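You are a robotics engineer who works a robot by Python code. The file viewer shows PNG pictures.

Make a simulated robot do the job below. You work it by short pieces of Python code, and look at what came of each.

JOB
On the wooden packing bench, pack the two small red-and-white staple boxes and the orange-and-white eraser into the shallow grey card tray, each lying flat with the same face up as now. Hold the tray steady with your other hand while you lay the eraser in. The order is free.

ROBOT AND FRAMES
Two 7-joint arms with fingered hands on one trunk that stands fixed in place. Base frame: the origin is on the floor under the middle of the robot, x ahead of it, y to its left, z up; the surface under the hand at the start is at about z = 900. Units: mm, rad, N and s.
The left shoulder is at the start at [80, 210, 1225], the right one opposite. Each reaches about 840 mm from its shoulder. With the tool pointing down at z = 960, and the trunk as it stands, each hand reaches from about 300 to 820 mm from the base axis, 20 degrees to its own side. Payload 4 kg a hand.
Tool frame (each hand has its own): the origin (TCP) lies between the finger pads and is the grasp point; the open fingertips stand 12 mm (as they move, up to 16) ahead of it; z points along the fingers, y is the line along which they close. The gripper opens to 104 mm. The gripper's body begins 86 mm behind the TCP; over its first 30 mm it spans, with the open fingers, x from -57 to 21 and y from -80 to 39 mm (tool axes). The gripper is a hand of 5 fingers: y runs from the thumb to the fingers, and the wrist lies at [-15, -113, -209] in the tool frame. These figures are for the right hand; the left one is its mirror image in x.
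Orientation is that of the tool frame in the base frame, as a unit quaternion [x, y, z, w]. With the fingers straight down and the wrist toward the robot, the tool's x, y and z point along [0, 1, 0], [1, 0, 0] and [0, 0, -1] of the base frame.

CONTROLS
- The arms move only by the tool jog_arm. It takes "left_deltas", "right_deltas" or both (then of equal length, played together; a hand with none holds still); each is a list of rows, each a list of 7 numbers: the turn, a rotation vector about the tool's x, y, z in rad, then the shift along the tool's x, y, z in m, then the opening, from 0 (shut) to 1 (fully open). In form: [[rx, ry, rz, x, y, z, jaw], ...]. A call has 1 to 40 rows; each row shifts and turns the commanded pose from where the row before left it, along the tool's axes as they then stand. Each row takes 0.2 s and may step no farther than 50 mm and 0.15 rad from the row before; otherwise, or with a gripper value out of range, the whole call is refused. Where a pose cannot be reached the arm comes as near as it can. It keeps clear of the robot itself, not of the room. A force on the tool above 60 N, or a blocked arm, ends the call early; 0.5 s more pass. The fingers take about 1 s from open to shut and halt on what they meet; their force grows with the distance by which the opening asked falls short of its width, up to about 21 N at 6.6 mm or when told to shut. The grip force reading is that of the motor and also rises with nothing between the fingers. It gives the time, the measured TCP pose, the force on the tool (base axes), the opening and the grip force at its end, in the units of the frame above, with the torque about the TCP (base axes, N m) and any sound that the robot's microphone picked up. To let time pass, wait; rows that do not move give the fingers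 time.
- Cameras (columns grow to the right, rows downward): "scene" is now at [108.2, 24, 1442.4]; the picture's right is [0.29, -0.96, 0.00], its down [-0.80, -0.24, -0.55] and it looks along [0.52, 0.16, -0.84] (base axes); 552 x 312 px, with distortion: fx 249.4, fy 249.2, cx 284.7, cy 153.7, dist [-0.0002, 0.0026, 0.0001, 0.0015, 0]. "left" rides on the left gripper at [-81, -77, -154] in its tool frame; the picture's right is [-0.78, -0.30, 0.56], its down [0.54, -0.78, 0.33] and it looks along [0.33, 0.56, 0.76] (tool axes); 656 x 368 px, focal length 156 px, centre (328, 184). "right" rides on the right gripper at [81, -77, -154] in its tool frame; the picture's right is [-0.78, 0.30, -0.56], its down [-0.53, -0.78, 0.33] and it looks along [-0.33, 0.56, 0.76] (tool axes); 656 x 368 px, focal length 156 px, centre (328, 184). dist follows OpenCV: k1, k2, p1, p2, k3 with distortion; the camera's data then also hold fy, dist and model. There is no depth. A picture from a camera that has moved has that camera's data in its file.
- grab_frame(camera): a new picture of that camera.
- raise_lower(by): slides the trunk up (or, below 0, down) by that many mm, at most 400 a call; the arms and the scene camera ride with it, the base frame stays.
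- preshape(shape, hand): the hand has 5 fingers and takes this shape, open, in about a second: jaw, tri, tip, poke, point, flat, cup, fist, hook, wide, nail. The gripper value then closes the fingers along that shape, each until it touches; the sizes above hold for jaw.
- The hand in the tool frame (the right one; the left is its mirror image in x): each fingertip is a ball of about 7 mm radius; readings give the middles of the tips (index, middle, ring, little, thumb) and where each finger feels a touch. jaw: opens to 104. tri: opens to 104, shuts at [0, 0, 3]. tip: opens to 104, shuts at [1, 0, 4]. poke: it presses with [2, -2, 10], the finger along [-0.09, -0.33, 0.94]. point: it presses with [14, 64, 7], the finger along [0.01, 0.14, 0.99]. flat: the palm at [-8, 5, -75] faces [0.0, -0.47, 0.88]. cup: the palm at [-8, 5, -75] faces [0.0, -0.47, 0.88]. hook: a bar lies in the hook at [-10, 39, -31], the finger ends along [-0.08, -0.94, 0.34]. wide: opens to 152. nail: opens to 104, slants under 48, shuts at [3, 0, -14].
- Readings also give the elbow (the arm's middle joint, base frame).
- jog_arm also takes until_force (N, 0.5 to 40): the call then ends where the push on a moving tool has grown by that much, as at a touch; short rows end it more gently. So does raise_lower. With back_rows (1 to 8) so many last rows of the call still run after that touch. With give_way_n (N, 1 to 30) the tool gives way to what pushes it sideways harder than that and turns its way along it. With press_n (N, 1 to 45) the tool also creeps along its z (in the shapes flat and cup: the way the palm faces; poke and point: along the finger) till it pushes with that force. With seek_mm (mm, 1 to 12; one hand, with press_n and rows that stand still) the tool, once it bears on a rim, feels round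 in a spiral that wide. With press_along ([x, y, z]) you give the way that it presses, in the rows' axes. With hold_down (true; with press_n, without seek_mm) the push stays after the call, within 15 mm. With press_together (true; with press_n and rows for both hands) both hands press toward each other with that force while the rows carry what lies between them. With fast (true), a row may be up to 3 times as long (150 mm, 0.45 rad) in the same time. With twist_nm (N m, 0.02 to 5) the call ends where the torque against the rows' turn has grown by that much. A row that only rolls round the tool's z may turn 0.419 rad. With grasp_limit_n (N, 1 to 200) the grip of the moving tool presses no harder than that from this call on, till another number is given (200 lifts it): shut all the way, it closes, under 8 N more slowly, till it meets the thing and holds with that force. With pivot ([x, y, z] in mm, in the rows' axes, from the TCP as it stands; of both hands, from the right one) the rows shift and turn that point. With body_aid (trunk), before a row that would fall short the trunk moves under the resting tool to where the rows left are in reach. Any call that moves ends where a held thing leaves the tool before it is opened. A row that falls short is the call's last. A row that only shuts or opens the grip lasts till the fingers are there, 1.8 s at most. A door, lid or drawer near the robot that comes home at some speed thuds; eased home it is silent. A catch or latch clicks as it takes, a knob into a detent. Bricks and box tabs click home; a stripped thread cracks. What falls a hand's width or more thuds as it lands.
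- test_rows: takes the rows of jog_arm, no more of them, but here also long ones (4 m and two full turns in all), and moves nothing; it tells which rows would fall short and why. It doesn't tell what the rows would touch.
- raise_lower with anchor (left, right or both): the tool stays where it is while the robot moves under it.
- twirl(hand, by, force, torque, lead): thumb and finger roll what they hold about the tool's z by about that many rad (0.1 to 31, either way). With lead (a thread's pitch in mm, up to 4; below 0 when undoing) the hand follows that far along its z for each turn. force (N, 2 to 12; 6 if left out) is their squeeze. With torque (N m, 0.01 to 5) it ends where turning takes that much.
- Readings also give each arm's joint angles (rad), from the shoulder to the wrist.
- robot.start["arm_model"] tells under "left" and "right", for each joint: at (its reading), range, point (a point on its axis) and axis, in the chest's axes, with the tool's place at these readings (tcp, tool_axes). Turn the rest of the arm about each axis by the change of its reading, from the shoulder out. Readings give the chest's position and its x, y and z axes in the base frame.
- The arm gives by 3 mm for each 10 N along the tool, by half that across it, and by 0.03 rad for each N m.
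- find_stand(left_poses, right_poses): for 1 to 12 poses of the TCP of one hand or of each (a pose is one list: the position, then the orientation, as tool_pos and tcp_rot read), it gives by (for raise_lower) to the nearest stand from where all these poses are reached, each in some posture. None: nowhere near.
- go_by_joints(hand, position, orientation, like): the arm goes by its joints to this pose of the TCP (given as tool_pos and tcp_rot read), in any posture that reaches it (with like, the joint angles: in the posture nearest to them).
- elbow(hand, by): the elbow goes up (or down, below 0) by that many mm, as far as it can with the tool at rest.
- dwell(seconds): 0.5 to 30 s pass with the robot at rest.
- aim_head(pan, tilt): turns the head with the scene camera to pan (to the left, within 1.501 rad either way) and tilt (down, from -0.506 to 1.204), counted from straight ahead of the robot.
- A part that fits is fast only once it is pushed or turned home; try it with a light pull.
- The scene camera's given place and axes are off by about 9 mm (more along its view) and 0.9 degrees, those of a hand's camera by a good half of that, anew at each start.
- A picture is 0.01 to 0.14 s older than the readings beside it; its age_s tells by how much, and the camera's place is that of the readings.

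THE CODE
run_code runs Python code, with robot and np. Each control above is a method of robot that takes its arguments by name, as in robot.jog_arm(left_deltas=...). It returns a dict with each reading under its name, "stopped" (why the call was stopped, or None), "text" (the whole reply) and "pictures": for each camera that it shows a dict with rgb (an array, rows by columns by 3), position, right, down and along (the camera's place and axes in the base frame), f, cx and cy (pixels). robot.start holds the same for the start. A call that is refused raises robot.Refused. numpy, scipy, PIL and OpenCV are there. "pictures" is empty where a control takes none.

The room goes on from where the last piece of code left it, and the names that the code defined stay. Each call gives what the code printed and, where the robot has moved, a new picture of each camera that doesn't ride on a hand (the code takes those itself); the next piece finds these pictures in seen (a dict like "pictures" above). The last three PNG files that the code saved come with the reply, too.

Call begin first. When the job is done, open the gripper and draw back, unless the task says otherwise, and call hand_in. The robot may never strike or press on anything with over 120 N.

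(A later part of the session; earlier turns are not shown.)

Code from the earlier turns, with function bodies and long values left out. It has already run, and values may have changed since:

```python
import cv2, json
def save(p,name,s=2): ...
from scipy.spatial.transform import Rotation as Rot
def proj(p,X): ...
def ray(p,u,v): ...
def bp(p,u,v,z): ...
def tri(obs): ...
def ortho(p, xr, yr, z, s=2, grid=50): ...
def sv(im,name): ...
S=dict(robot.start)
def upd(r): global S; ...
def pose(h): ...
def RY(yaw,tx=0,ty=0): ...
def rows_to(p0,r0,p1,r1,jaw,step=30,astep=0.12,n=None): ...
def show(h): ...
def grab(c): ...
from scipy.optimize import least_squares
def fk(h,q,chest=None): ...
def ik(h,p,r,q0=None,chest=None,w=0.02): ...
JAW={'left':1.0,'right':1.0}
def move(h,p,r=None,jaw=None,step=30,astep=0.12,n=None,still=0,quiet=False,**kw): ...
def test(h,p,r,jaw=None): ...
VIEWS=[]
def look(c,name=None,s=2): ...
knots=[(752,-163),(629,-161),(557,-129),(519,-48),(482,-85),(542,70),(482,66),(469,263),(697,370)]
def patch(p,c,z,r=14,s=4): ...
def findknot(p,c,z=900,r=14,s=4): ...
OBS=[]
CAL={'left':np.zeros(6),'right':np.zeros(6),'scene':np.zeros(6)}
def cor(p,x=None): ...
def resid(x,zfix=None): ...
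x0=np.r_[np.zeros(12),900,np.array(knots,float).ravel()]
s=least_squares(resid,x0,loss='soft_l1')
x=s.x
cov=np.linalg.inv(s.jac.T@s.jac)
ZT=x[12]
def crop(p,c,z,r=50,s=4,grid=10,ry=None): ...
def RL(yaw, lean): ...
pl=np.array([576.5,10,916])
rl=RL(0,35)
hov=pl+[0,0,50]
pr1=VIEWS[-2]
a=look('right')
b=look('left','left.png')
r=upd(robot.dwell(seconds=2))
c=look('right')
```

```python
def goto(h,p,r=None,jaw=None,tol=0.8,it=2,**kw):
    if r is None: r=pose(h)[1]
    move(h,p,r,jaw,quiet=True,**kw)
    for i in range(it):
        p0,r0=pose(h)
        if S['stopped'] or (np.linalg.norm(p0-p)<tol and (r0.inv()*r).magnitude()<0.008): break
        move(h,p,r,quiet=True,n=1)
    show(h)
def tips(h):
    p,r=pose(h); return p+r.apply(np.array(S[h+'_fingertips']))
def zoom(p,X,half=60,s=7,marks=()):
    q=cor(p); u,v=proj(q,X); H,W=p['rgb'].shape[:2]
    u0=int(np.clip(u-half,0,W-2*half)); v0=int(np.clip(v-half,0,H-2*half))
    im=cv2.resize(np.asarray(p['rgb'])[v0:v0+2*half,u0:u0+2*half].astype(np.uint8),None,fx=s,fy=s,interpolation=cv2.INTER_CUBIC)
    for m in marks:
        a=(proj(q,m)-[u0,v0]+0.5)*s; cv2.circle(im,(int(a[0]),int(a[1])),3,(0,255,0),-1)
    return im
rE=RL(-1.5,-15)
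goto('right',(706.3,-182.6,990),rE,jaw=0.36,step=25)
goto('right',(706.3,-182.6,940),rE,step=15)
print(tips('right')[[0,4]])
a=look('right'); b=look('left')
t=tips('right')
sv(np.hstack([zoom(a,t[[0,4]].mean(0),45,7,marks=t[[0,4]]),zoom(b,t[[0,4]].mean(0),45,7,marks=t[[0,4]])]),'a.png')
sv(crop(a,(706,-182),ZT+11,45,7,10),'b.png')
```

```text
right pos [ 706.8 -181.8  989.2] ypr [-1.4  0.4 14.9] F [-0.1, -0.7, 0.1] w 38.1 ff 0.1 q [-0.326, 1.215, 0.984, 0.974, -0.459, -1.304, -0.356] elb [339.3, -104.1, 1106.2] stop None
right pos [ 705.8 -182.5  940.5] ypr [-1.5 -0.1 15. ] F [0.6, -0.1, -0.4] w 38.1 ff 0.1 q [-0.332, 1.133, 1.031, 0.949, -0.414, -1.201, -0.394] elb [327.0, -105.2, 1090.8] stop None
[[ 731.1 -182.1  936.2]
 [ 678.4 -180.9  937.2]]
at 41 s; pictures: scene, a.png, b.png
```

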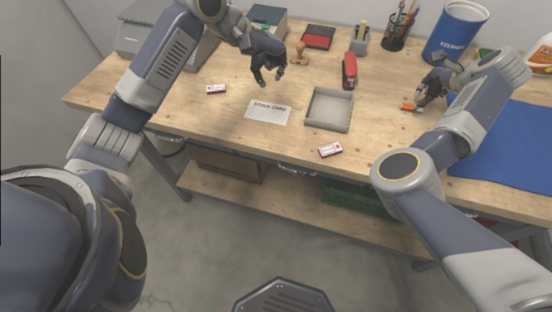

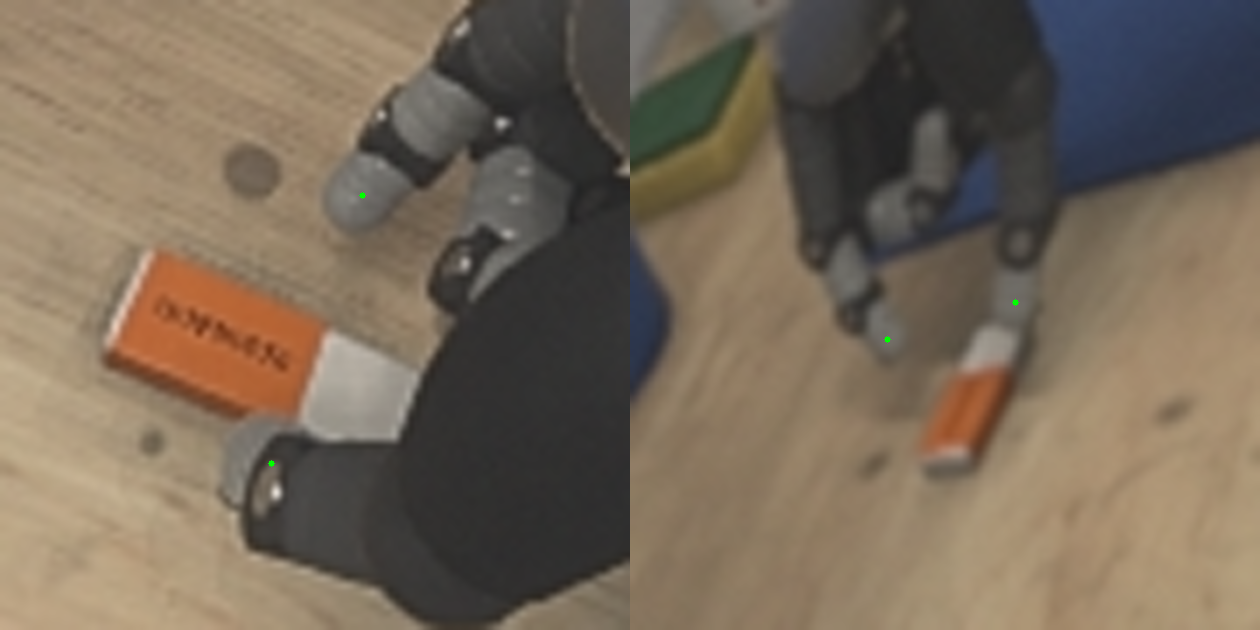

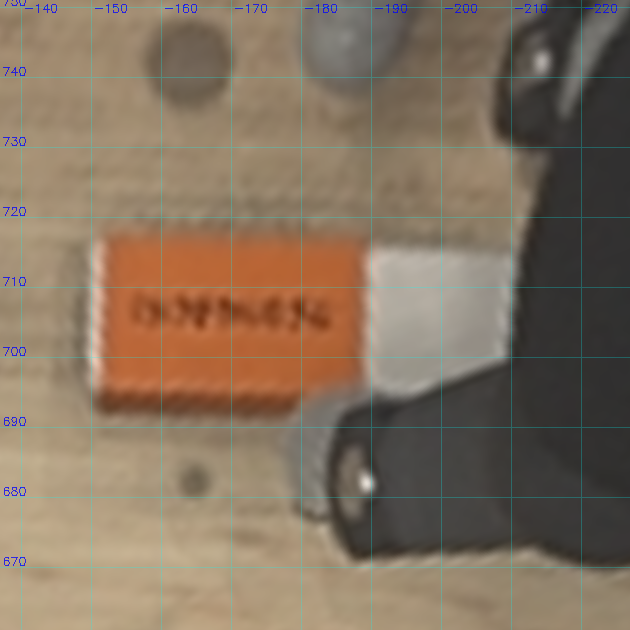

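```python
def rel(h,d,jaw=None,**kw):
    return move(h,pose(h)[0]+np.array(d,float),jaw=jaw,**kw)
rel('right',(0.5,0,-20),step=10)
r=rel('right',(0,0,-18),step=1.5,until_force=2)
print(r['text']); print(tips('right')[[0,4]])
```

```text
right pos [ 706.2 -183.9  920.7] ypr [-1.5 -0.1 15. ] F [0.3, -0.1, 0.8] w 38.1 ff 0.1 q [-0.323, 1.103, 1.038, 0.922, -0.391, -1.157, -0.407] elb [323.2, -110.8, 1079.3] stop None
right pos [ 707.  -182.8  911.8] ypr [-1.5 -0.1 15. ] F [0.0, 0.5, 0.4] w 38.3 ff 0.0 q [-0.323, 1.093, 1.038, 0.911, -0.384, -1.143, -0.407] elb [323.0, -108.4, 1080.6] stop stopped in row 7 (right hand): the force on the tool changed by as much as was asked; the commanded pose now lies on the row's line, as far along as the tool got
time_s: 43.7
left_tool_pos: [560.2, 199.3, 1037.2]
left_tcp_rot: [0.906, 0.424, -0.002, 0.002]
left_force: [0.1, -0.7, -0.5]
left_moment: [-0.02, 0.0, 0.01]
left_gripper_width: 27.4
left_finger_force: 0.2
left_shape: tip
left_fingertips: [[-0.4, 19.9, 3.8], [9.0, -4.1, -46.8], [24.6, -6.1, -56.1], [36.7, -7.7, -62.5], [0.3, -21.2, 3.0]]
left_joint angles: [0.766, 1.119, -0.923, 1.522, 1.157, -1.487, -0.222]
left_elbow: [261.8, 405.4, 1080.7]
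right_tool_pos: [707.0, -182.8, 911.8]
right_tcp_rot: [0.71, 0.692, 0.094, -0.091]
right_force: [0.0, 0.5, 0.4]
right_moment: [0.01, -0.02, -0.01]
right_gripper_width: 38.3
right_finger_force: 0.0
right_shape: tip
right_fingertips: [[-0.1, 25.3, 4.4], [-8.7, -4.1, -46.6], [-24.7, -7.3, -55.0], [-36.9, -8.1, -60.9], [0.0, -27.4, 3.4]]
right_joint angles: [-0.323, 1.093, 1.038, 0.911, -0.384, -1.143, -0.407]
right_elbow: [323.0, -108.4, 1080.6]
right joints allow a turn about the tool's z of: [1.222, -0.873]
trunk travel left (down, up): [-599.0, 241.0]
chest position: [4.2, 0.6, 1224.9]
chest axes: [[1.0, 0.0, -0.0034], [0.0, 1.0, -0.0007], [0.0034, 0.0007, 1.0]]
head pan, tilt: [0.293, 0.99]
stopped in row 7 (right hand): the force on the tool changed by as much as was asked; the commanded pose now lies on the row's line, as far along as the tool got
[[ 732.3 -182.4  907.5]
 [ 679.6 -181.2  908.5]]
at 44 s; pictures: scene
```

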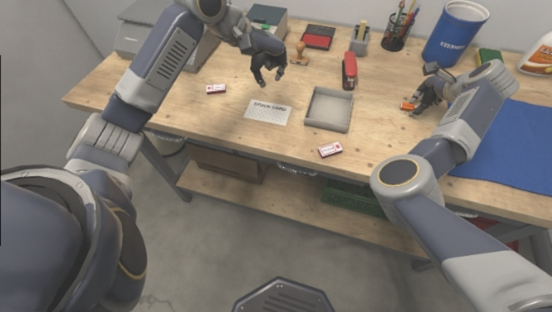

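```python
def grip(h,jaw,n=1,**kw):
    JAW[h]=jaw
    r=upd(robot.jog_arm(**{h+'_deltas':[[0,0,0,0,0,0,float(jaw)]]*n},**kw)); show(h)
    print('\n'.join(l for l in r['text'].split('\n') if l.startswith(h+'_fingertips') or 'touch' in l or 'sound' in l or 'heard' in l)); return r
r=grip('right',0.0,n=3,grasp_limit_n=8)
print(tips('right')[[0,4]])
a=look('right'); t=tips('right')
i1=zoom(a,t[[0,4]].mean(0),45,7,marks=t[[0,4]]); GE=pose('right')
rel('right',(0,0,24),step=6,still=1)
print('\n'.join(l for l in S['text'].split('\n') if 'right' in l))
a2=look('right'); t=tips('right'); b=look('left')
sv(np.hstack([i1,zoom(a2,t[[0,4]].mean(0),45,7,marks=t[[0,4]])]),'a.png'); sv(zoom(b,t[[0,4]].mean(0),40,8),'b.png')
```

```text
right pos [ 707.  -182.9  912. ] ypr [-1.5 -0.1 15. ] F [-0.7, 0.0, 0.3] w 18.6 ff 7.9 q [-0.323, 1.093, 1.038, 0.913, -0.384, -1.141, -0.407] elb [323.0, -108.4, 1080.6] stop None
right_fingertips: [[1.2, 12.5, 4.0], [-8.9, -2.7, -48.1], [-25.2, -7.3, -57.1], [-36.1, -8.1, -63.4], [0.8, -20.9, 3.5]]
right_touch: [[0.4, 7.6, 4.1], -, -, -, [-1.0, -15.2, 3.6]]
[[ 719.6 -181.   908.5]
 [ 686.2 -180.7  908.8]]
right pos [ 707.7 -183.6  937.1] ypr [-1.5 -0.1 15. ] F [0.3, -0.4, 0.8] w 16.1 ff 7.4 q [-0.319, 1.129, 1.016, 0.932, -0.403, -1.194, -0.389] elb [325.5, -109.9, 1087.0] stop None
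right_tool_pos: [707.7, -183.6, 937.1]
right_tcp_rot: [0.71, 0.692, 0.094, -0.091]
right_force: [0.3, -0.4, 0.8]
right_moment: [0.01, 0.03, 0.0]
right_gripper_width: 16.1
right_finger_force: 7.4
right_shape: tip
right_fingertips: [[0.7, 14.5, 3.7], [-8.8, -3.4, -58.4], [-25.2, -5.1, -65.2], [-37.1, -6.0, -70.0], [0.0, -18.6, 3.2]]
right_touch: [[-0.2, 8.4, 3.9], -, -, -, [0.9, -12.6, 3.4]]
right_joint angles: [-0.319, 1.129, 1.016, 0.932, -0.403, -1.194, -0.389]
right_elbow: [325.5, -109.9, 1087.0]
right joints allow a turn about the tool's z of: [1.222, -0.873]
at 46 s; pictures: scene, a.png, b.png
```

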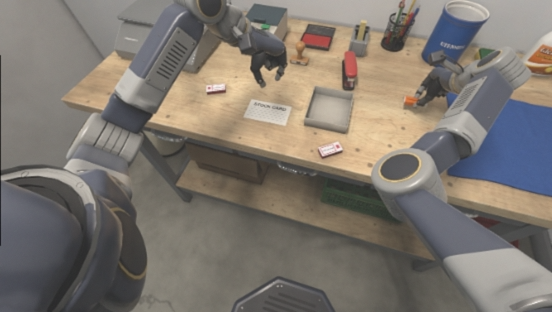

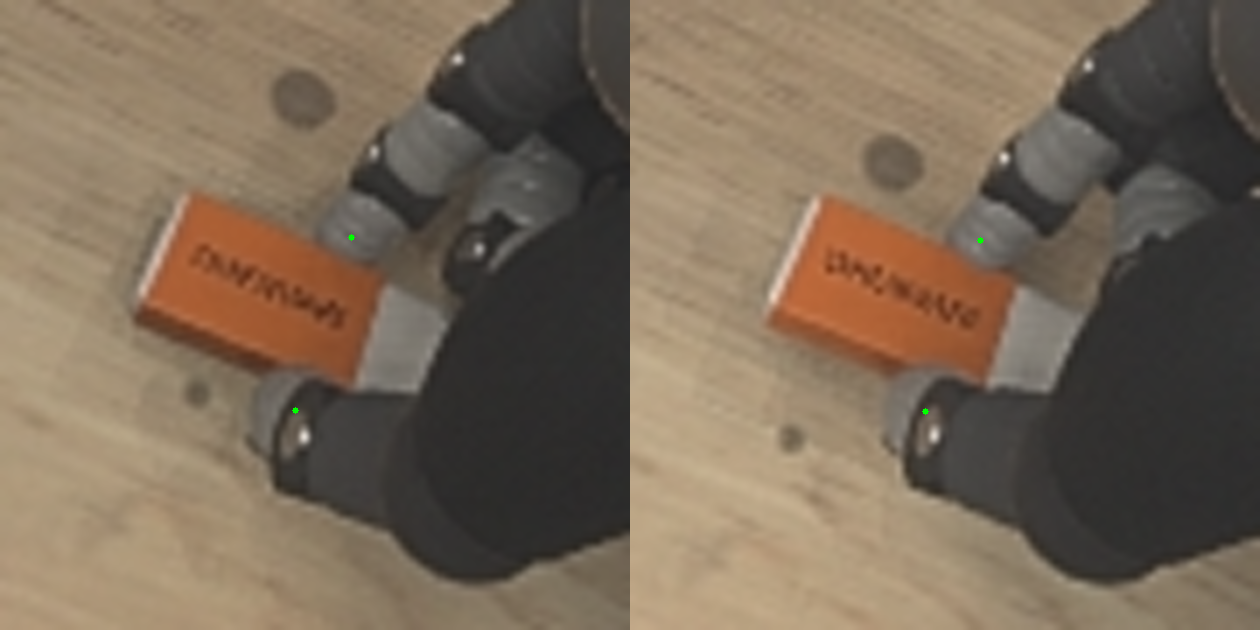

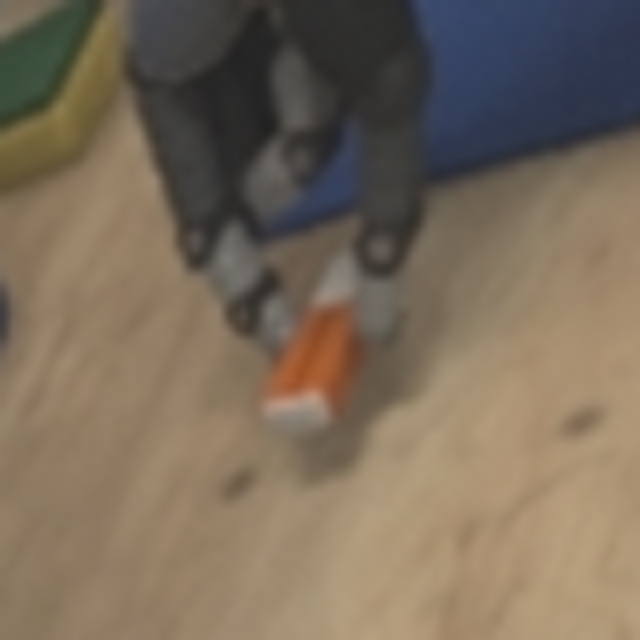

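```python
move('right',(680,-150,985),rE,step=15)
goto('left',(562,100,1000),rl,jaw=0.25,step=25)
goto('left',(562,83,955),rl,step=15)
a=look('right','right.png'); b=look('left'); t=tips('left'); print(t)
sv(np.hstack([crop(v,(630,50),ZT+28,90,3.5,10) for v in (a,b)]),'a.png')
sv(np.hstack([zoom(a,t[[0,4]].mean(0),70,4,marks=t[[0,4]]),zoom(b,t[[0,4]].mean(0),70,4,marks=t[[0,4]])]),'b.png')
```

```text
right pos [ 680.4 -148.8  983.2] ypr [-1.5 -0.1 15. ] F [0.7, 0.7, 0.0] w 16.1 ff 8.4 q [-0.457, 1.133, 0.983, 1.145, -0.438, -1.339, -0.325] elb [311.2, -77.5, 1083.8] stop None
left pos [ 561.7  101.6 1002.5] ypr [  0.    0.4 -35.2] F [-0.1, -0.2, -0.7] w 27.4 ff 0.0 q [0.686, 0.764, -0.885, 1.677, 0.852, -1.271, 0.663] elb [222.4, 348.3, 998.7] stop None
left pos [562.5  81.  955.6] ypr [ -0.1   0.3 -35.1] F [0.0, 0.1, 0.4] w 27.4 ff 0.0 q [0.665, 0.656, -0.93, 1.637, 0.768, -1.166, 0.623] elb [206.3, 329.7, 979.8] stop None
[[582.4  78.5 952.6]
 [558.6 115.3 988.8]
 [556.7 133.4 987.4]
 [555.1 147.  985.7]
 [541.3  79.6 953.1]]
at 53 s; pictures: scene, right.png, a.png, b.png
```

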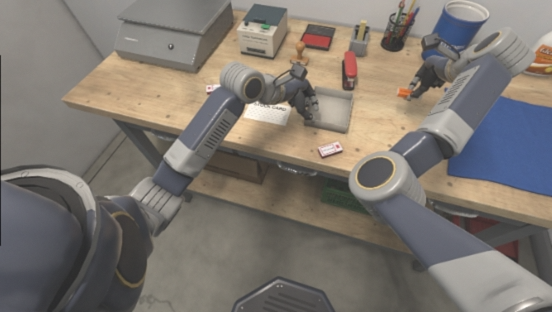

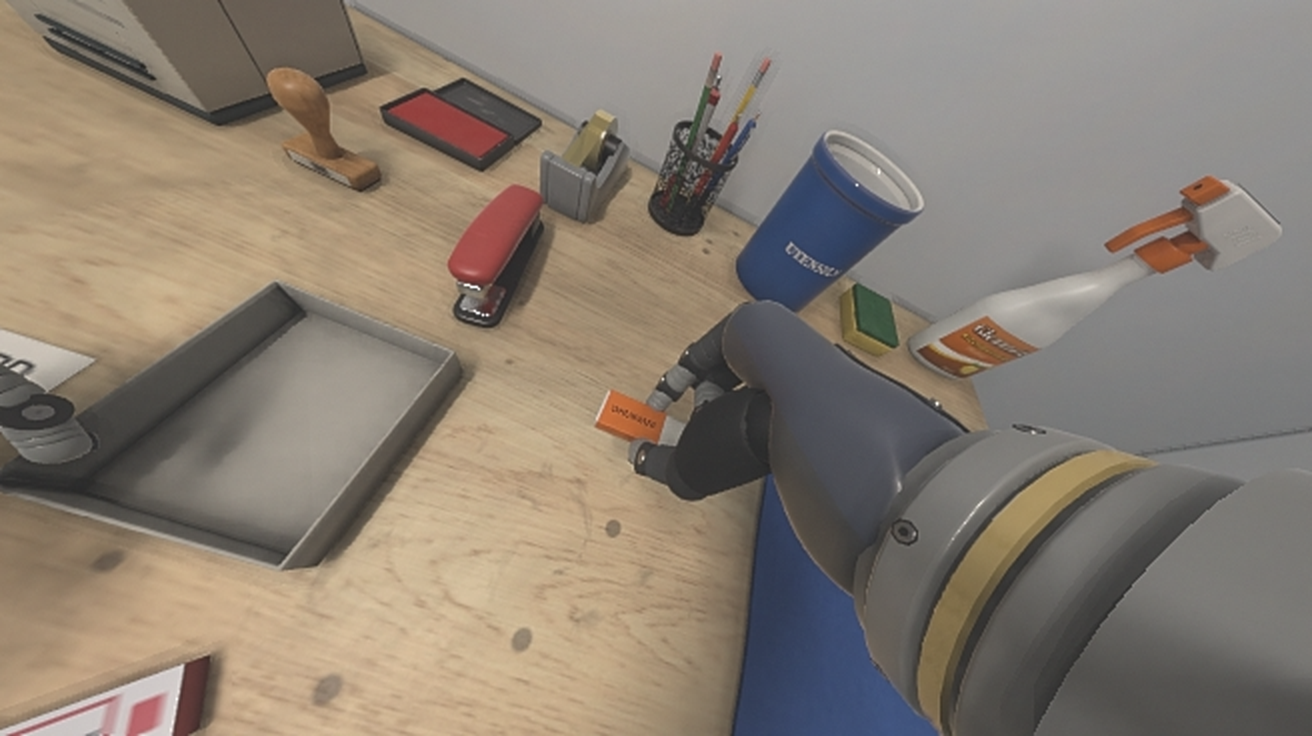

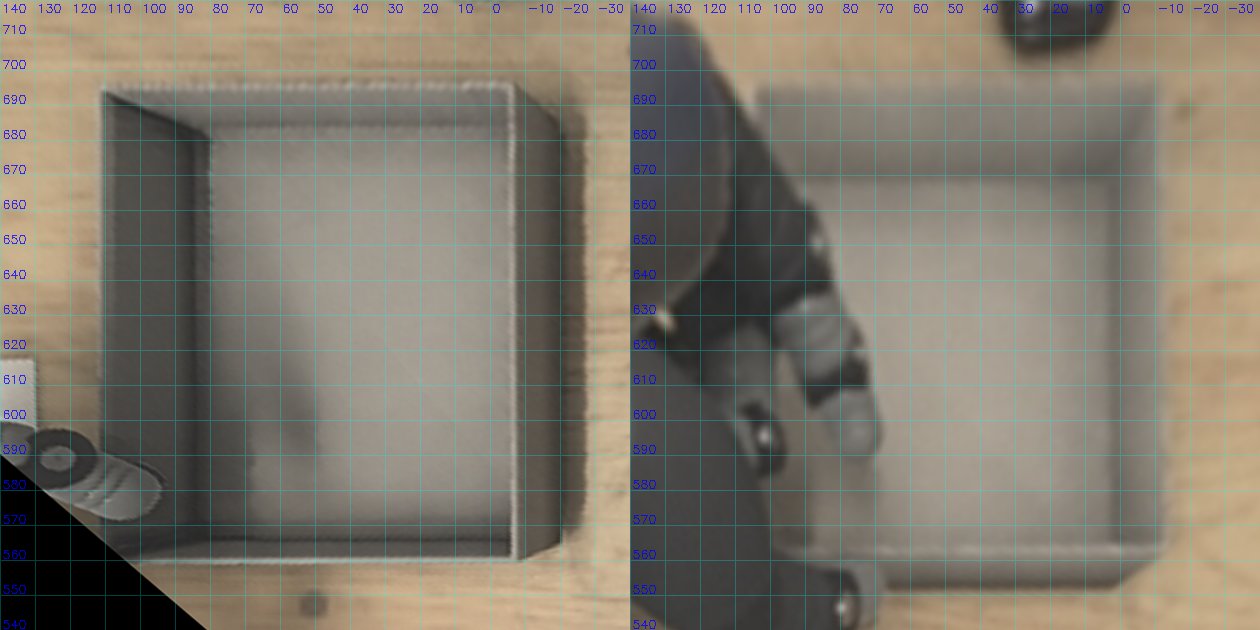

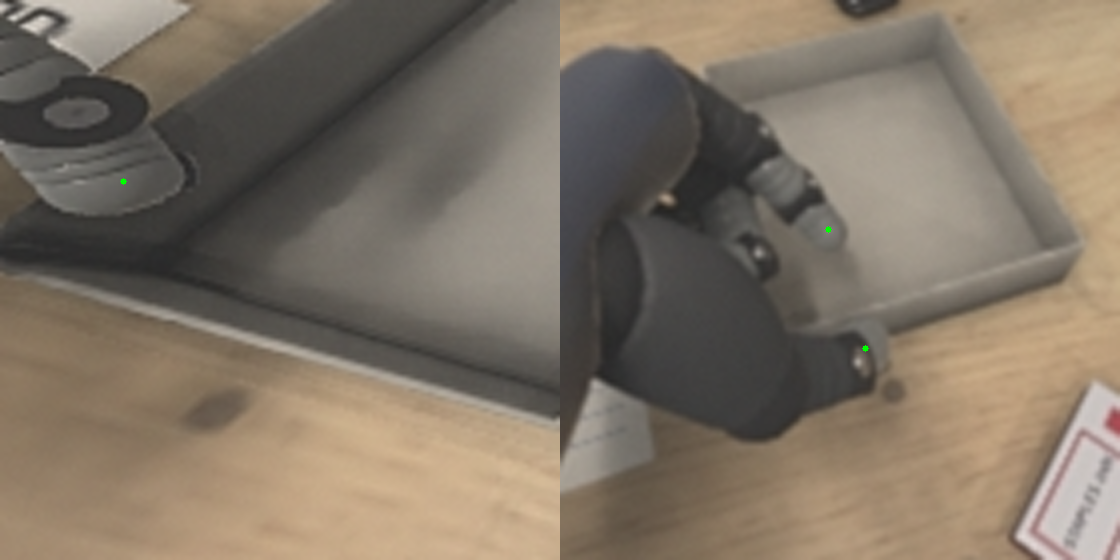

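```python
goto('left',(563,82,938),rl,step=10)
r=move('left',(563,82,920),rl,step=3,until_force=2.5)
print(tips('left'))
if not r['stopped']:
    grip('left',0.0,n=3,grasp_limit_n=7)
    print(tips('left')[[0,4]])
a=look('right','right.png'); b=look('left'); t=tips('left')
sv(np.hstack([crop(v,(630,50),928.5,90,3.5,10) for v in (a,b)]),'a.png')
sv(np.hstack([zoom(a,t[[0,4]].mean(0),70,4,marks=t[[0,4]]),zoom(b,t[[0,4]].mean(0),70,4,marks=t[[0,4]])]),'b.png')
```

```text
left pos [562.6  81.5 938.2] ypr [ -0.1  -0.  -35.1] F [-0.3, -0.1, -0.9] w 27.4 ff 0.1 q [0.682, 0.627, -0.958, 1.613, 0.759, -1.115, 0.592] elb [200.0, 329.6, 973.2] stop None
left pos [564.1  84.4 920.3] ypr [  0.4  -0.  -34.9] F [0.2, 0.2, 0.9] w 27.4 ff 0.0 q [0.693, 0.59, -0.965, 1.59, 0.742, -1.08, 0.562] elb [191.7, 321.4, 968.2] stop stopped in row 7 (left hand): the force on the tool changed by as much as was asked; the commanded pose now lies on the row's line, as far along as the tool got
[[584.   82.  917.4]
 [559.7 118.5 953.5]
 [557.6 136.6 952.2]
 [555.9 150.2 950.6]
 [542.9  82.8 917.7]]
at 58 s; pictures: scene, right.png, a.png, b.png
```

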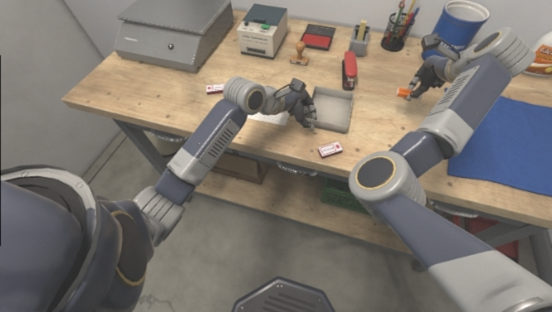

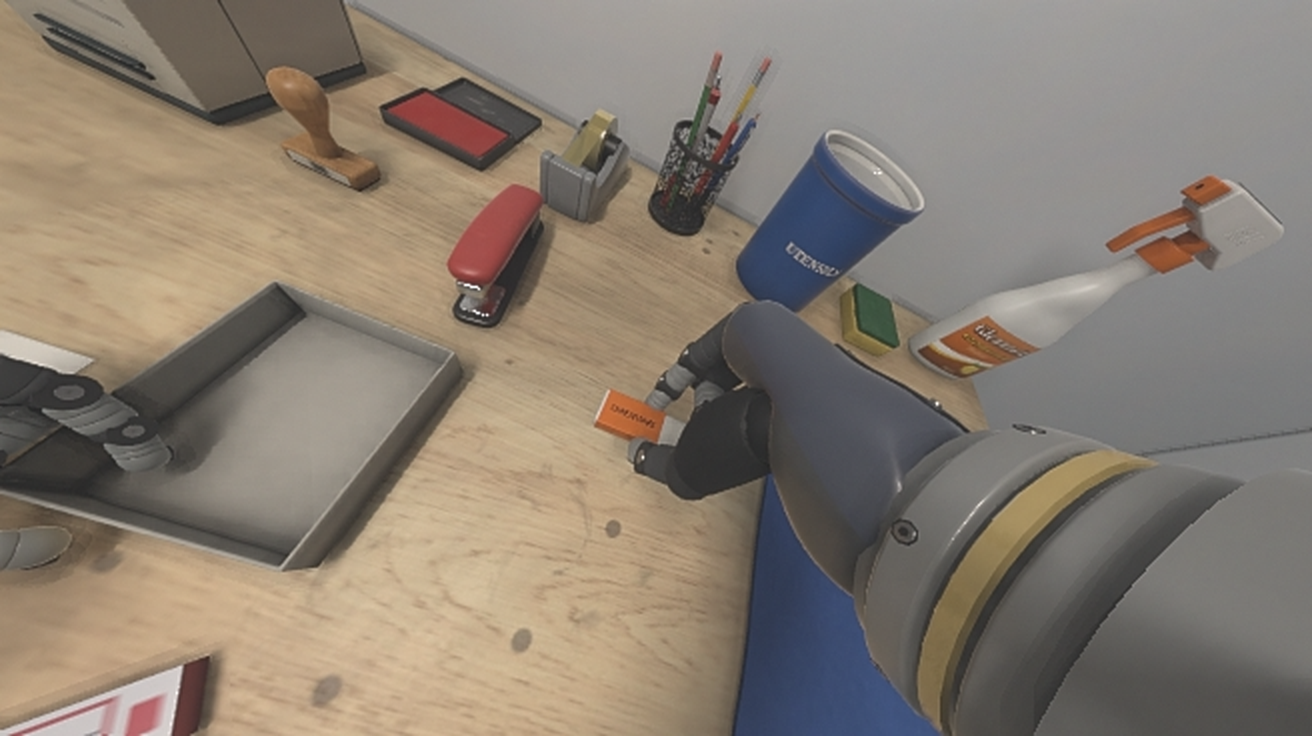

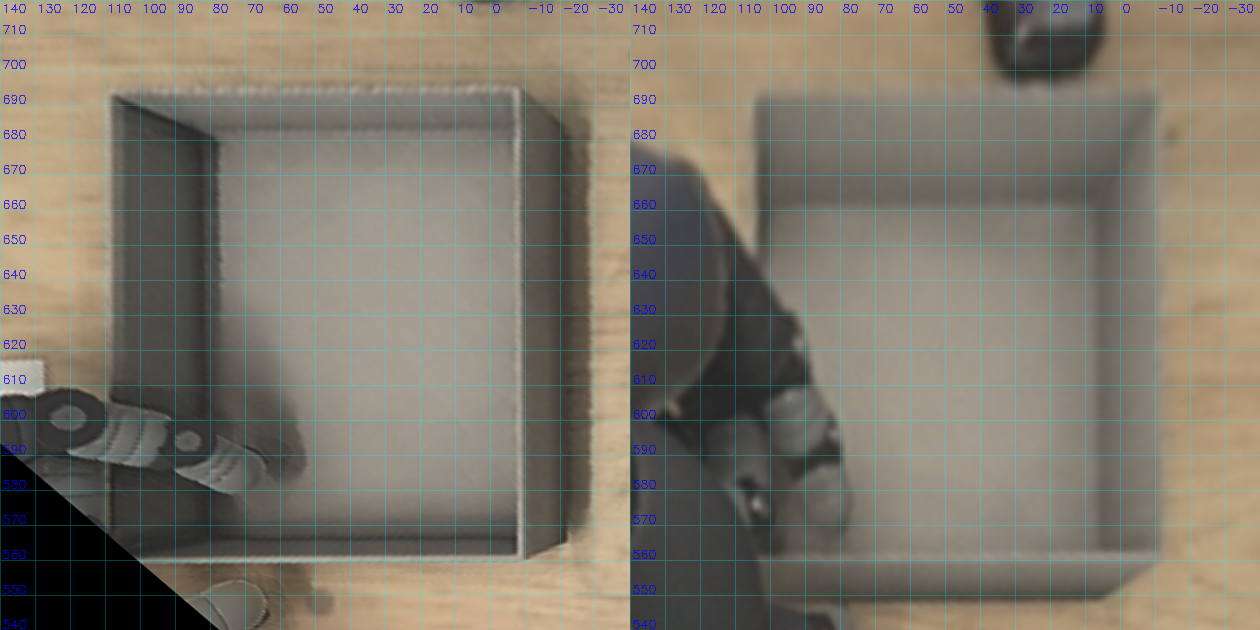

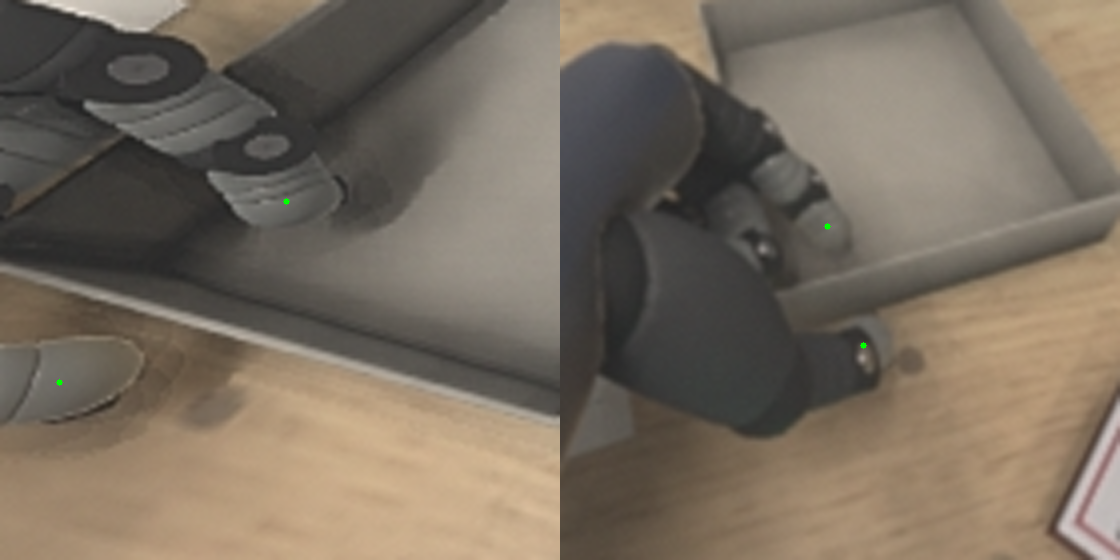

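```python
move('left',(562.5,82.5,920),rl,n=1,still=3)
grip('left',0.0,n=3,grasp_limit_n=7)
print(tips('left')[[0,4]])
a=look('right'); b=look('left'); t=tips('left')
sv(np.hstack([crop(v,(630,50),928.5,90,3.5,10) for v in (a,b)]),'a.png')
sv(np.hstack([zoom(a,t[[0,4]].mean(0),70,4,marks=t[[0,4]]),zoom(b,t[[0,4]].mean(0),70,4,marks=t[[0,4]])]),'b.png')
```

```text
left pos [562.1  82.2 920.6] ypr [ -0.1  -0.2 -35.1] F [-0.8, 0.6, 0.3] w 27.5 ff 0.0 q [0.691, 0.592, -0.965, 1.588, 0.749, -1.08, 0.555] elb [191.7, 321.4, 968.2] stop None
left pos [562.1  82.  920.3] ypr [ -0.1  -0.  -35.1] F [0.2, -0.1, 0.6] w 0.0 ff 6.7 q [0.691, 0.592, -0.965, 1.588, 0.749, -1.08, 0.555] elb [191.7, 321.4, 968.2] stop None
left_fingertips: [[-2.0, 3.5, 4.1], [8.7, -3.3, -52.6], [25.1, -7.0, -59.8], [35.9, -7.7, -65.6], [0.5, -10.3, 2.9]]
left_touch: [[-2.2, -0.3, 4.5], -, -, -, [-0.1, -3.5, 3.0]]
right_touch: [[1.4, 9.0, 3.4], -, -, -, [1.3, -12.6, 2.8]]
[[565.6  78.  918.1]
 [551.8  80.8 917.6]]
at 61 s; pictures: scene, a.png, b.png
```

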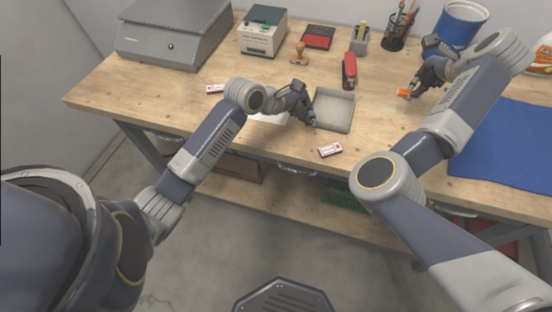

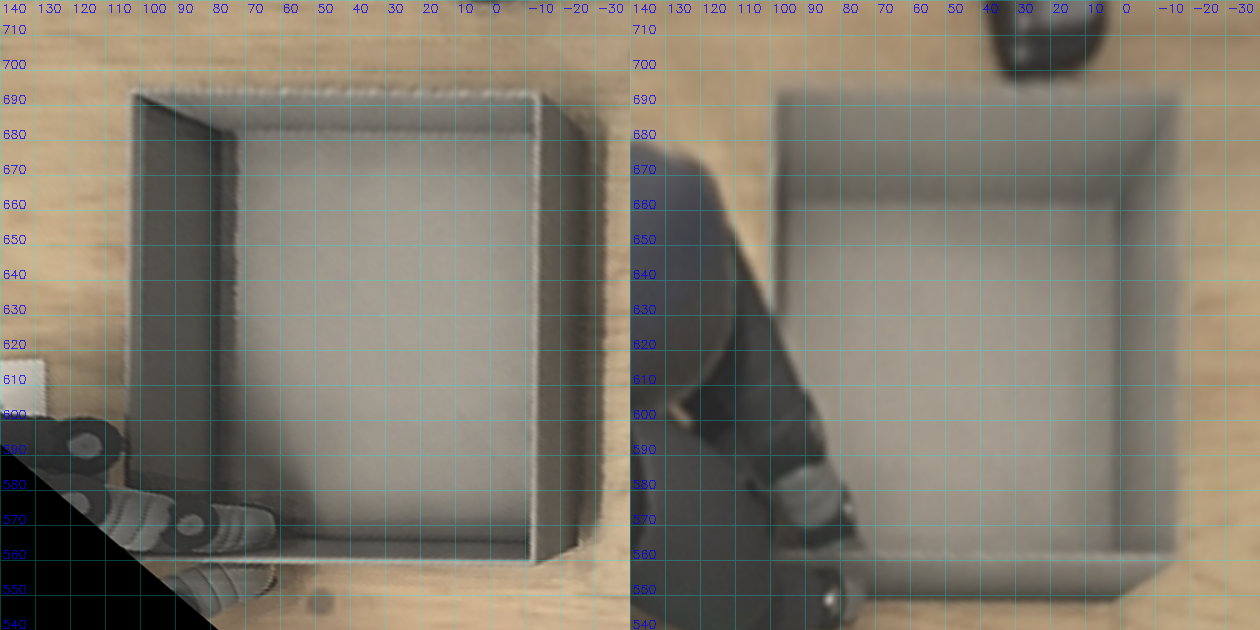

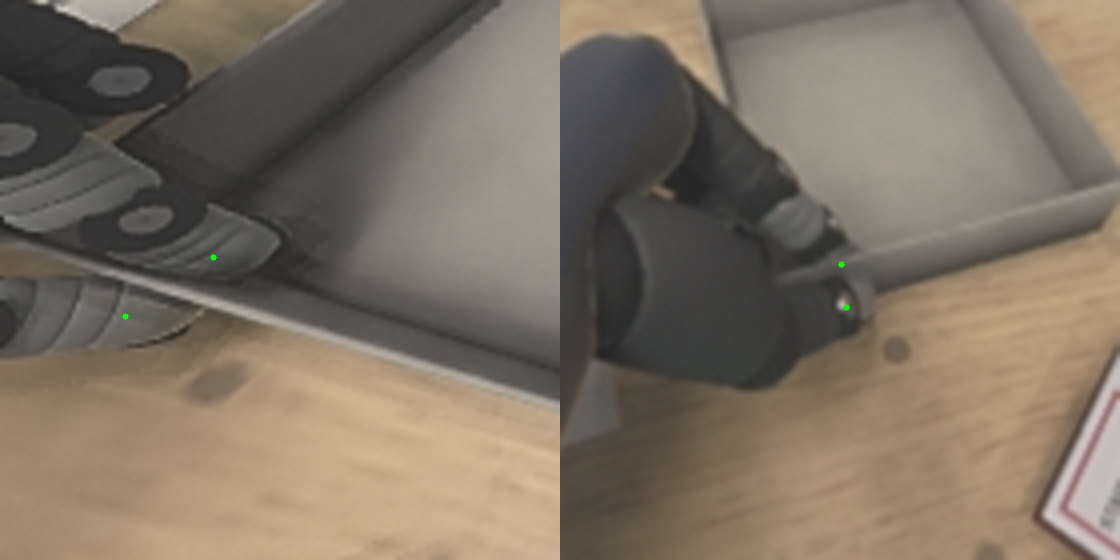

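```python
p0,r0=pose('left'); dn=r0.inv().apply([0,0,-1])
r=upd(robot.jog_arm(left_deltas=[[0,0,0,0,0,0,0.0]]*8,press_n=3,hold_down=True,press_along=[float(v) for v in dn]))
print(r['text'])
tgt=np.array([659,38,965.])
print(test('right',tgt,RL(-0.5,-15)))
```

```text
time_s: 62.6
left_tool_pos: [562.4, 81.5, 918.5]
left_tcp_rot: [0.675, 0.674, -0.214, 0.212]
left_force: [-0.9, -0.6, 3.1]
left_mean force: [-0.68, -0.3, 2.19]
left_still pressing with: 3
left_moment: [0.03, 0.01, 0.03]
left_gripper_width: 3.4
left_finger_force: 6.4
left_shape: tip
left_fingertips: [[-1.3, 5.9, 3.4], [10.0, -2.3, -57.7], [25.2, -4.1, -66.8], [36.7, -5.0, -70.3], [-0.9, -7.2, 2.3]]
left_touch: [[-0.4, 2.4, 3.3], -, -, -, [-0.8, -0.7, 2.1]]
left_joint angles: [0.691, 0.586, -0.967, 1.585, 0.747, -1.075, 0.552]
left_elbow: [190.2, 321.5, 967.5]
right_tool_pos: [680.9, -149.4, 984.4]
right_tcp_rot: [0.71, 0.692, 0.094, -0.091]
right_force: [0.4, -0.6, 0.0]
right_mean force: [-0.04, -0.24, -0.4]
right_moment: [0.0, -0.04, -0.01]
right_gripper_width: 17.5
right_finger_force: 8.0
right_shape: tip
right_fingertips: [[0.3, 15.1, 3.8], [-8.6, -2.6, -58.9], [-24.7, -3.7, -65.8], [-36.8, -6.2, -71.0], [1.6, -16.2, 2.1]]
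right_touch: [[0.5, 9.3, 4.2], -, -, -, [2.1, -12.1, 2.7]]
right_joint angles: [-0.456, 1.134, 0.983, 1.141, -0.436, -1.339, -0.325]
right_elbow: [312.7, -77.0, 1087.6]
left joints allow a turn about the tool's z of: [2.269, -2.793]
trunk travel left (down, up): [-600.0, 240.0]
chest position: [2.8, 0.8, 1223.9]
chest axes: [[1.0, -0.0001, -0.0028], [0.0, 1.0, -0.0003], [0.0028, 0.0003, 1.0]]
head pan, tilt: [0.293, 0.99]
every row is in reach
right fingertips at the last pose, as now bent (base frame): [[673.0, 40.0, 961.0], [656.0, 15.0, 1019.0], [654.0, -2.0, 1022.0], [652.0, -15.0, 1024.0], [641.0, 41.0, 963.0]]
at 63 s; pictures: scene
```

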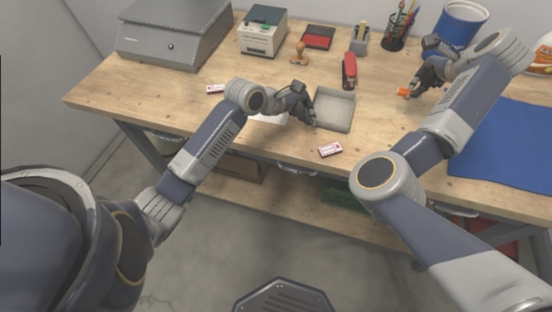

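```python
rP=RL(-0.7,-15)
move('right',(659,-20,975),rP,step=20)
goto('right',(659,40,950),rP,step=12)
show('left'); print('\n'.join(l for l in S['text'].split('\n') if 'touch' in l or 'press' in l))
a=look('right','right.png'); b=look('left','left.png'); t=tips('right'); print(t[[0,4]])
sv(np.hstack([crop(v,(630,50),928.5,90,3.5,10) for v in (a,b)]),'a.png')
```

```text
right pos [660.6 -21.  974.4] ypr [-0.5  0.1 14.9] F [-0.2, 0.5, -0.3] w 17.4 ff 8.0 q [-0.714, 1.084, 0.935, 1.152, -0.522, -1.248, -0.07] elb [264.5, -26.1, 1074.8] stop None
right pos [661.2  39.3 948.9] ypr [-0.5 -0.2 15. ] F [-0.7, -0.2, -0.3] w 17.5 ff 7.8 q [-0.784, 1.075, 0.923, 1.028, -0.581, -1.121, 0.077] elb [255.0, -15.3, 1074.1] stop None
left pos [562.4  82.  918.4] ypr [ -0.1   0.1 -35.1] F [0.6, -0.6, 2.8] w 2.9 ff 7.6 q [0.691, 0.583, -0.967, 1.581, 0.747, -1.072, 0.548] elb [188.5, 320.5, 970.9] stop None
left_still pressing with: 3
left_touch: [[-1.2, 2.3, 3.4], -, -, -, [0.5, -0.7, 3.2]]
right_touch: [[0.6, 9.4, 4.3], -, -, -, [0.3, -12.4, 3.4]]
[[675.9  40.6 945.5]
 [644.1  39.9 947.4]]
at 67 s; pictures: scene, right.png, left.png, a.png
```

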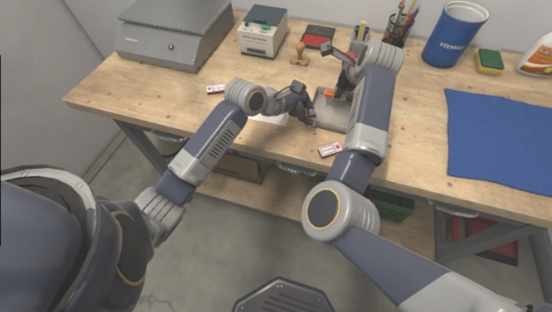

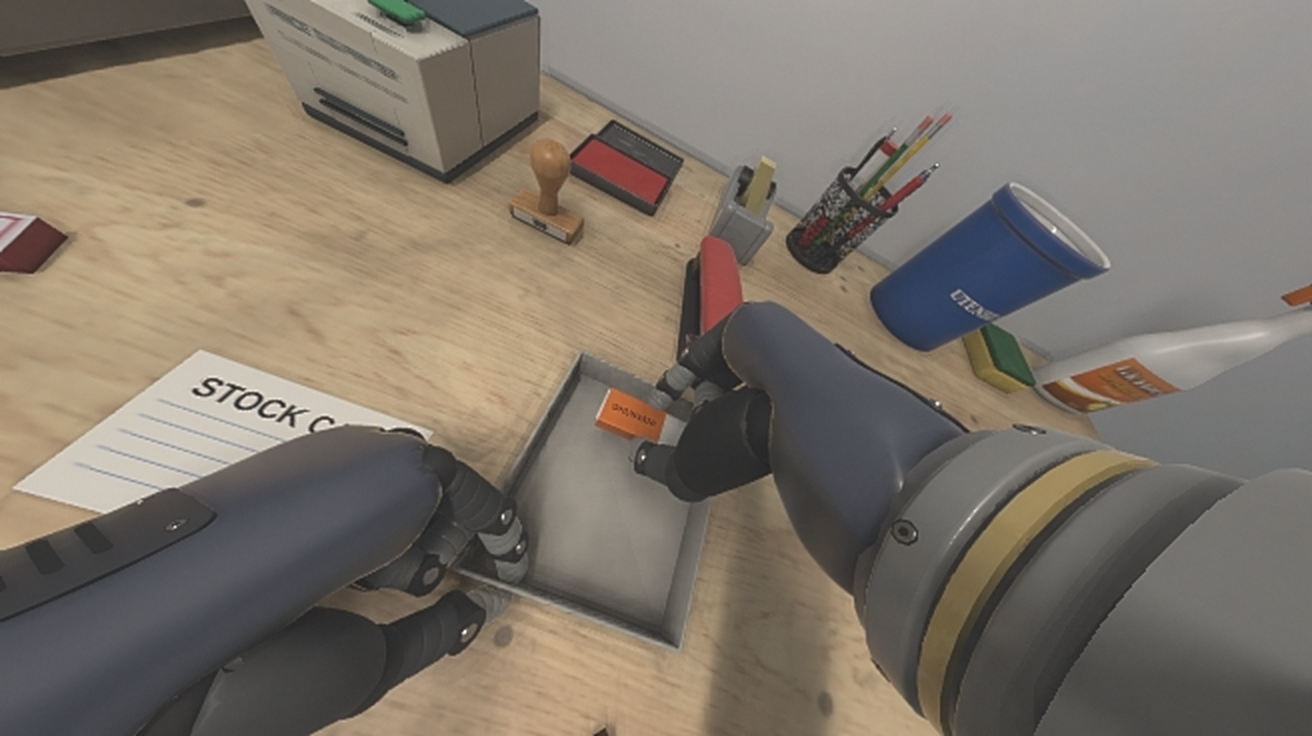

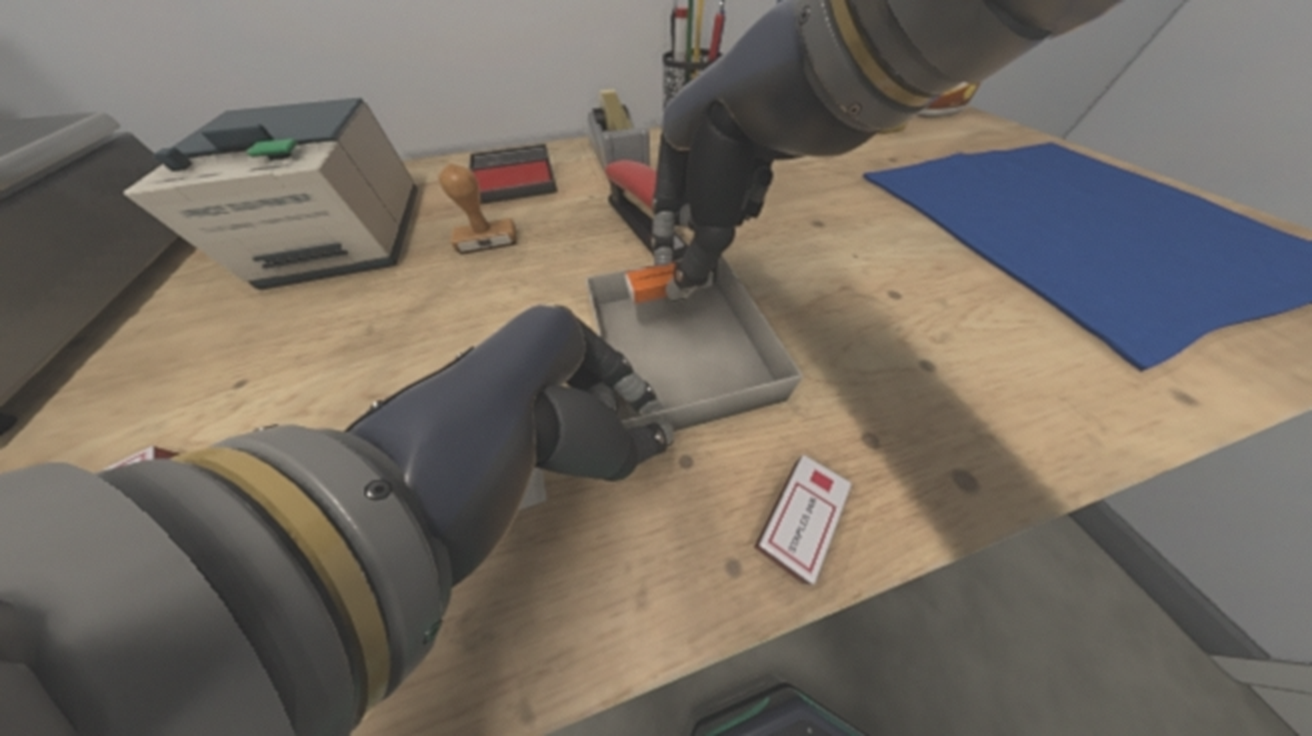

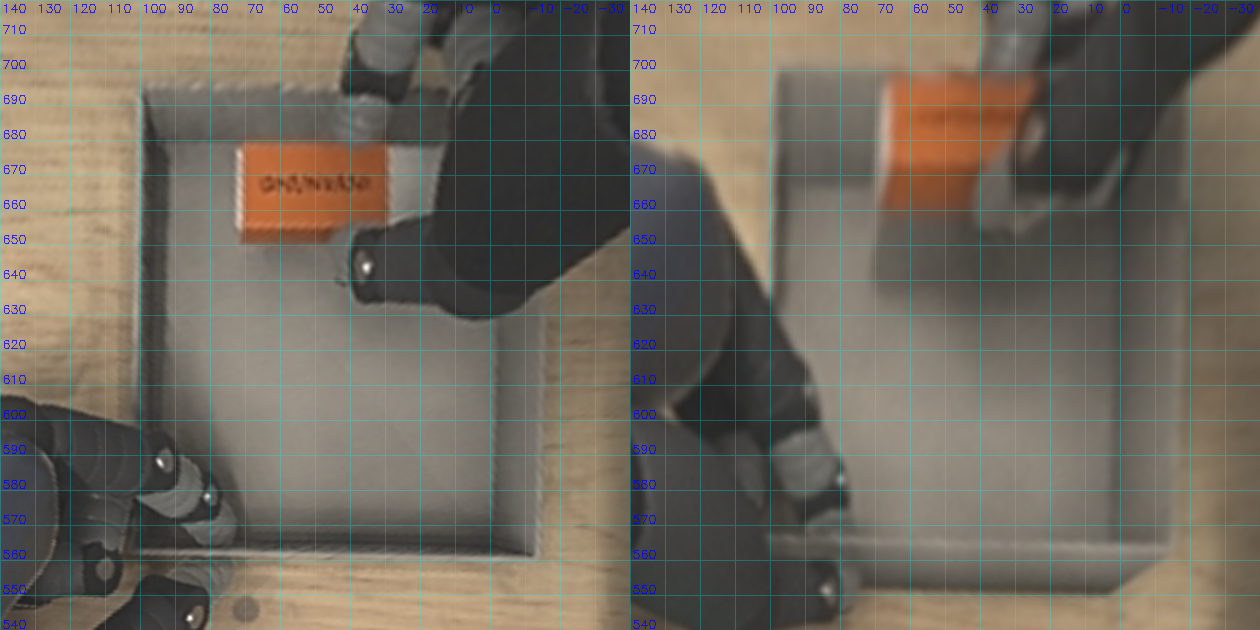

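```python
move('right',(658,40,930),rP,step=7)
r=move('right',(658,40,910),rP,step=2,until_force=3)
r=upd(robot.dwell(seconds=0.6)); print('\n'.join(l for l in r['text'].split('\n') if 'force' in l or 'touch' in l or 'press' in l or 'pos' in l))
a=look('right'); b=look('left'); t=tips('right'); print(t[[0,4]])
sv(np.hstack([crop(v,(630,50),928.5,90,3.5,10) for v in (a,b)]),'a.png')
sv(np.hstack([zoom(a,t[[0,4]].mean(0),55,6,marks=t[[0,4]]),zoom(b,t[[0,4]].mean(0),55,6,marks=t[[0,4]])]),'b.png')
```

```text
right pos [657.2  40.5 931. ] ypr [-0.5 -0.3 15. ] F [0.0, 0.4, -0.3] w 17.5 ff 7.8 q [-0.792, 1.037, 0.93, 1.026, -0.564, -1.086, 0.082] elb [247.0, -18.4, 1061.5] stop None
right pos [656.3  41.4 916. ] ypr [-0.7 -0.1 15. ] F [-0.2, -0.3, -0.5] w 18.5 ff 7.7 q [-0.787, 1.018, 0.93, 1.002, -0.553, -1.052, 0.091] elb [245.8, -24.4, 1057.1] stop stopped in row 11 (right hand): the force on the tool changed by as much as was asked; the commanded pose now lies on the row's line, as far along as the tool got
left_tool_pos: [561.9, 83.1, 918.1]
left_force: [-0.3, -0.4, 4.0]
left_mean force: [-0.2, -0.29, 2.7]
left_still pressing with: 3
left_finger_force: 7.2
left_touch: [[-2.0, 2.4, 2.6], -, -, -, [-0.3, -0.2, 1.9]]
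right_tool_pos: [655.2, 41.4, 916.0]
right_force: [0.3, 0.4, 1.0]
right_mean force: [-0.2, 0.04, -0.04]
right_finger_force: 8.1
right_touch: [[0.9, 9.0, 3.9], -, -, -, [0.4, -11.9, 1.8]]
chest position: [3.2, 1.4, 1225.1]
[[669.9  42.7 912.6]
 [637.2  42.2 914.3]]
at 71 s; pictures: scene, a.png, b.png
```

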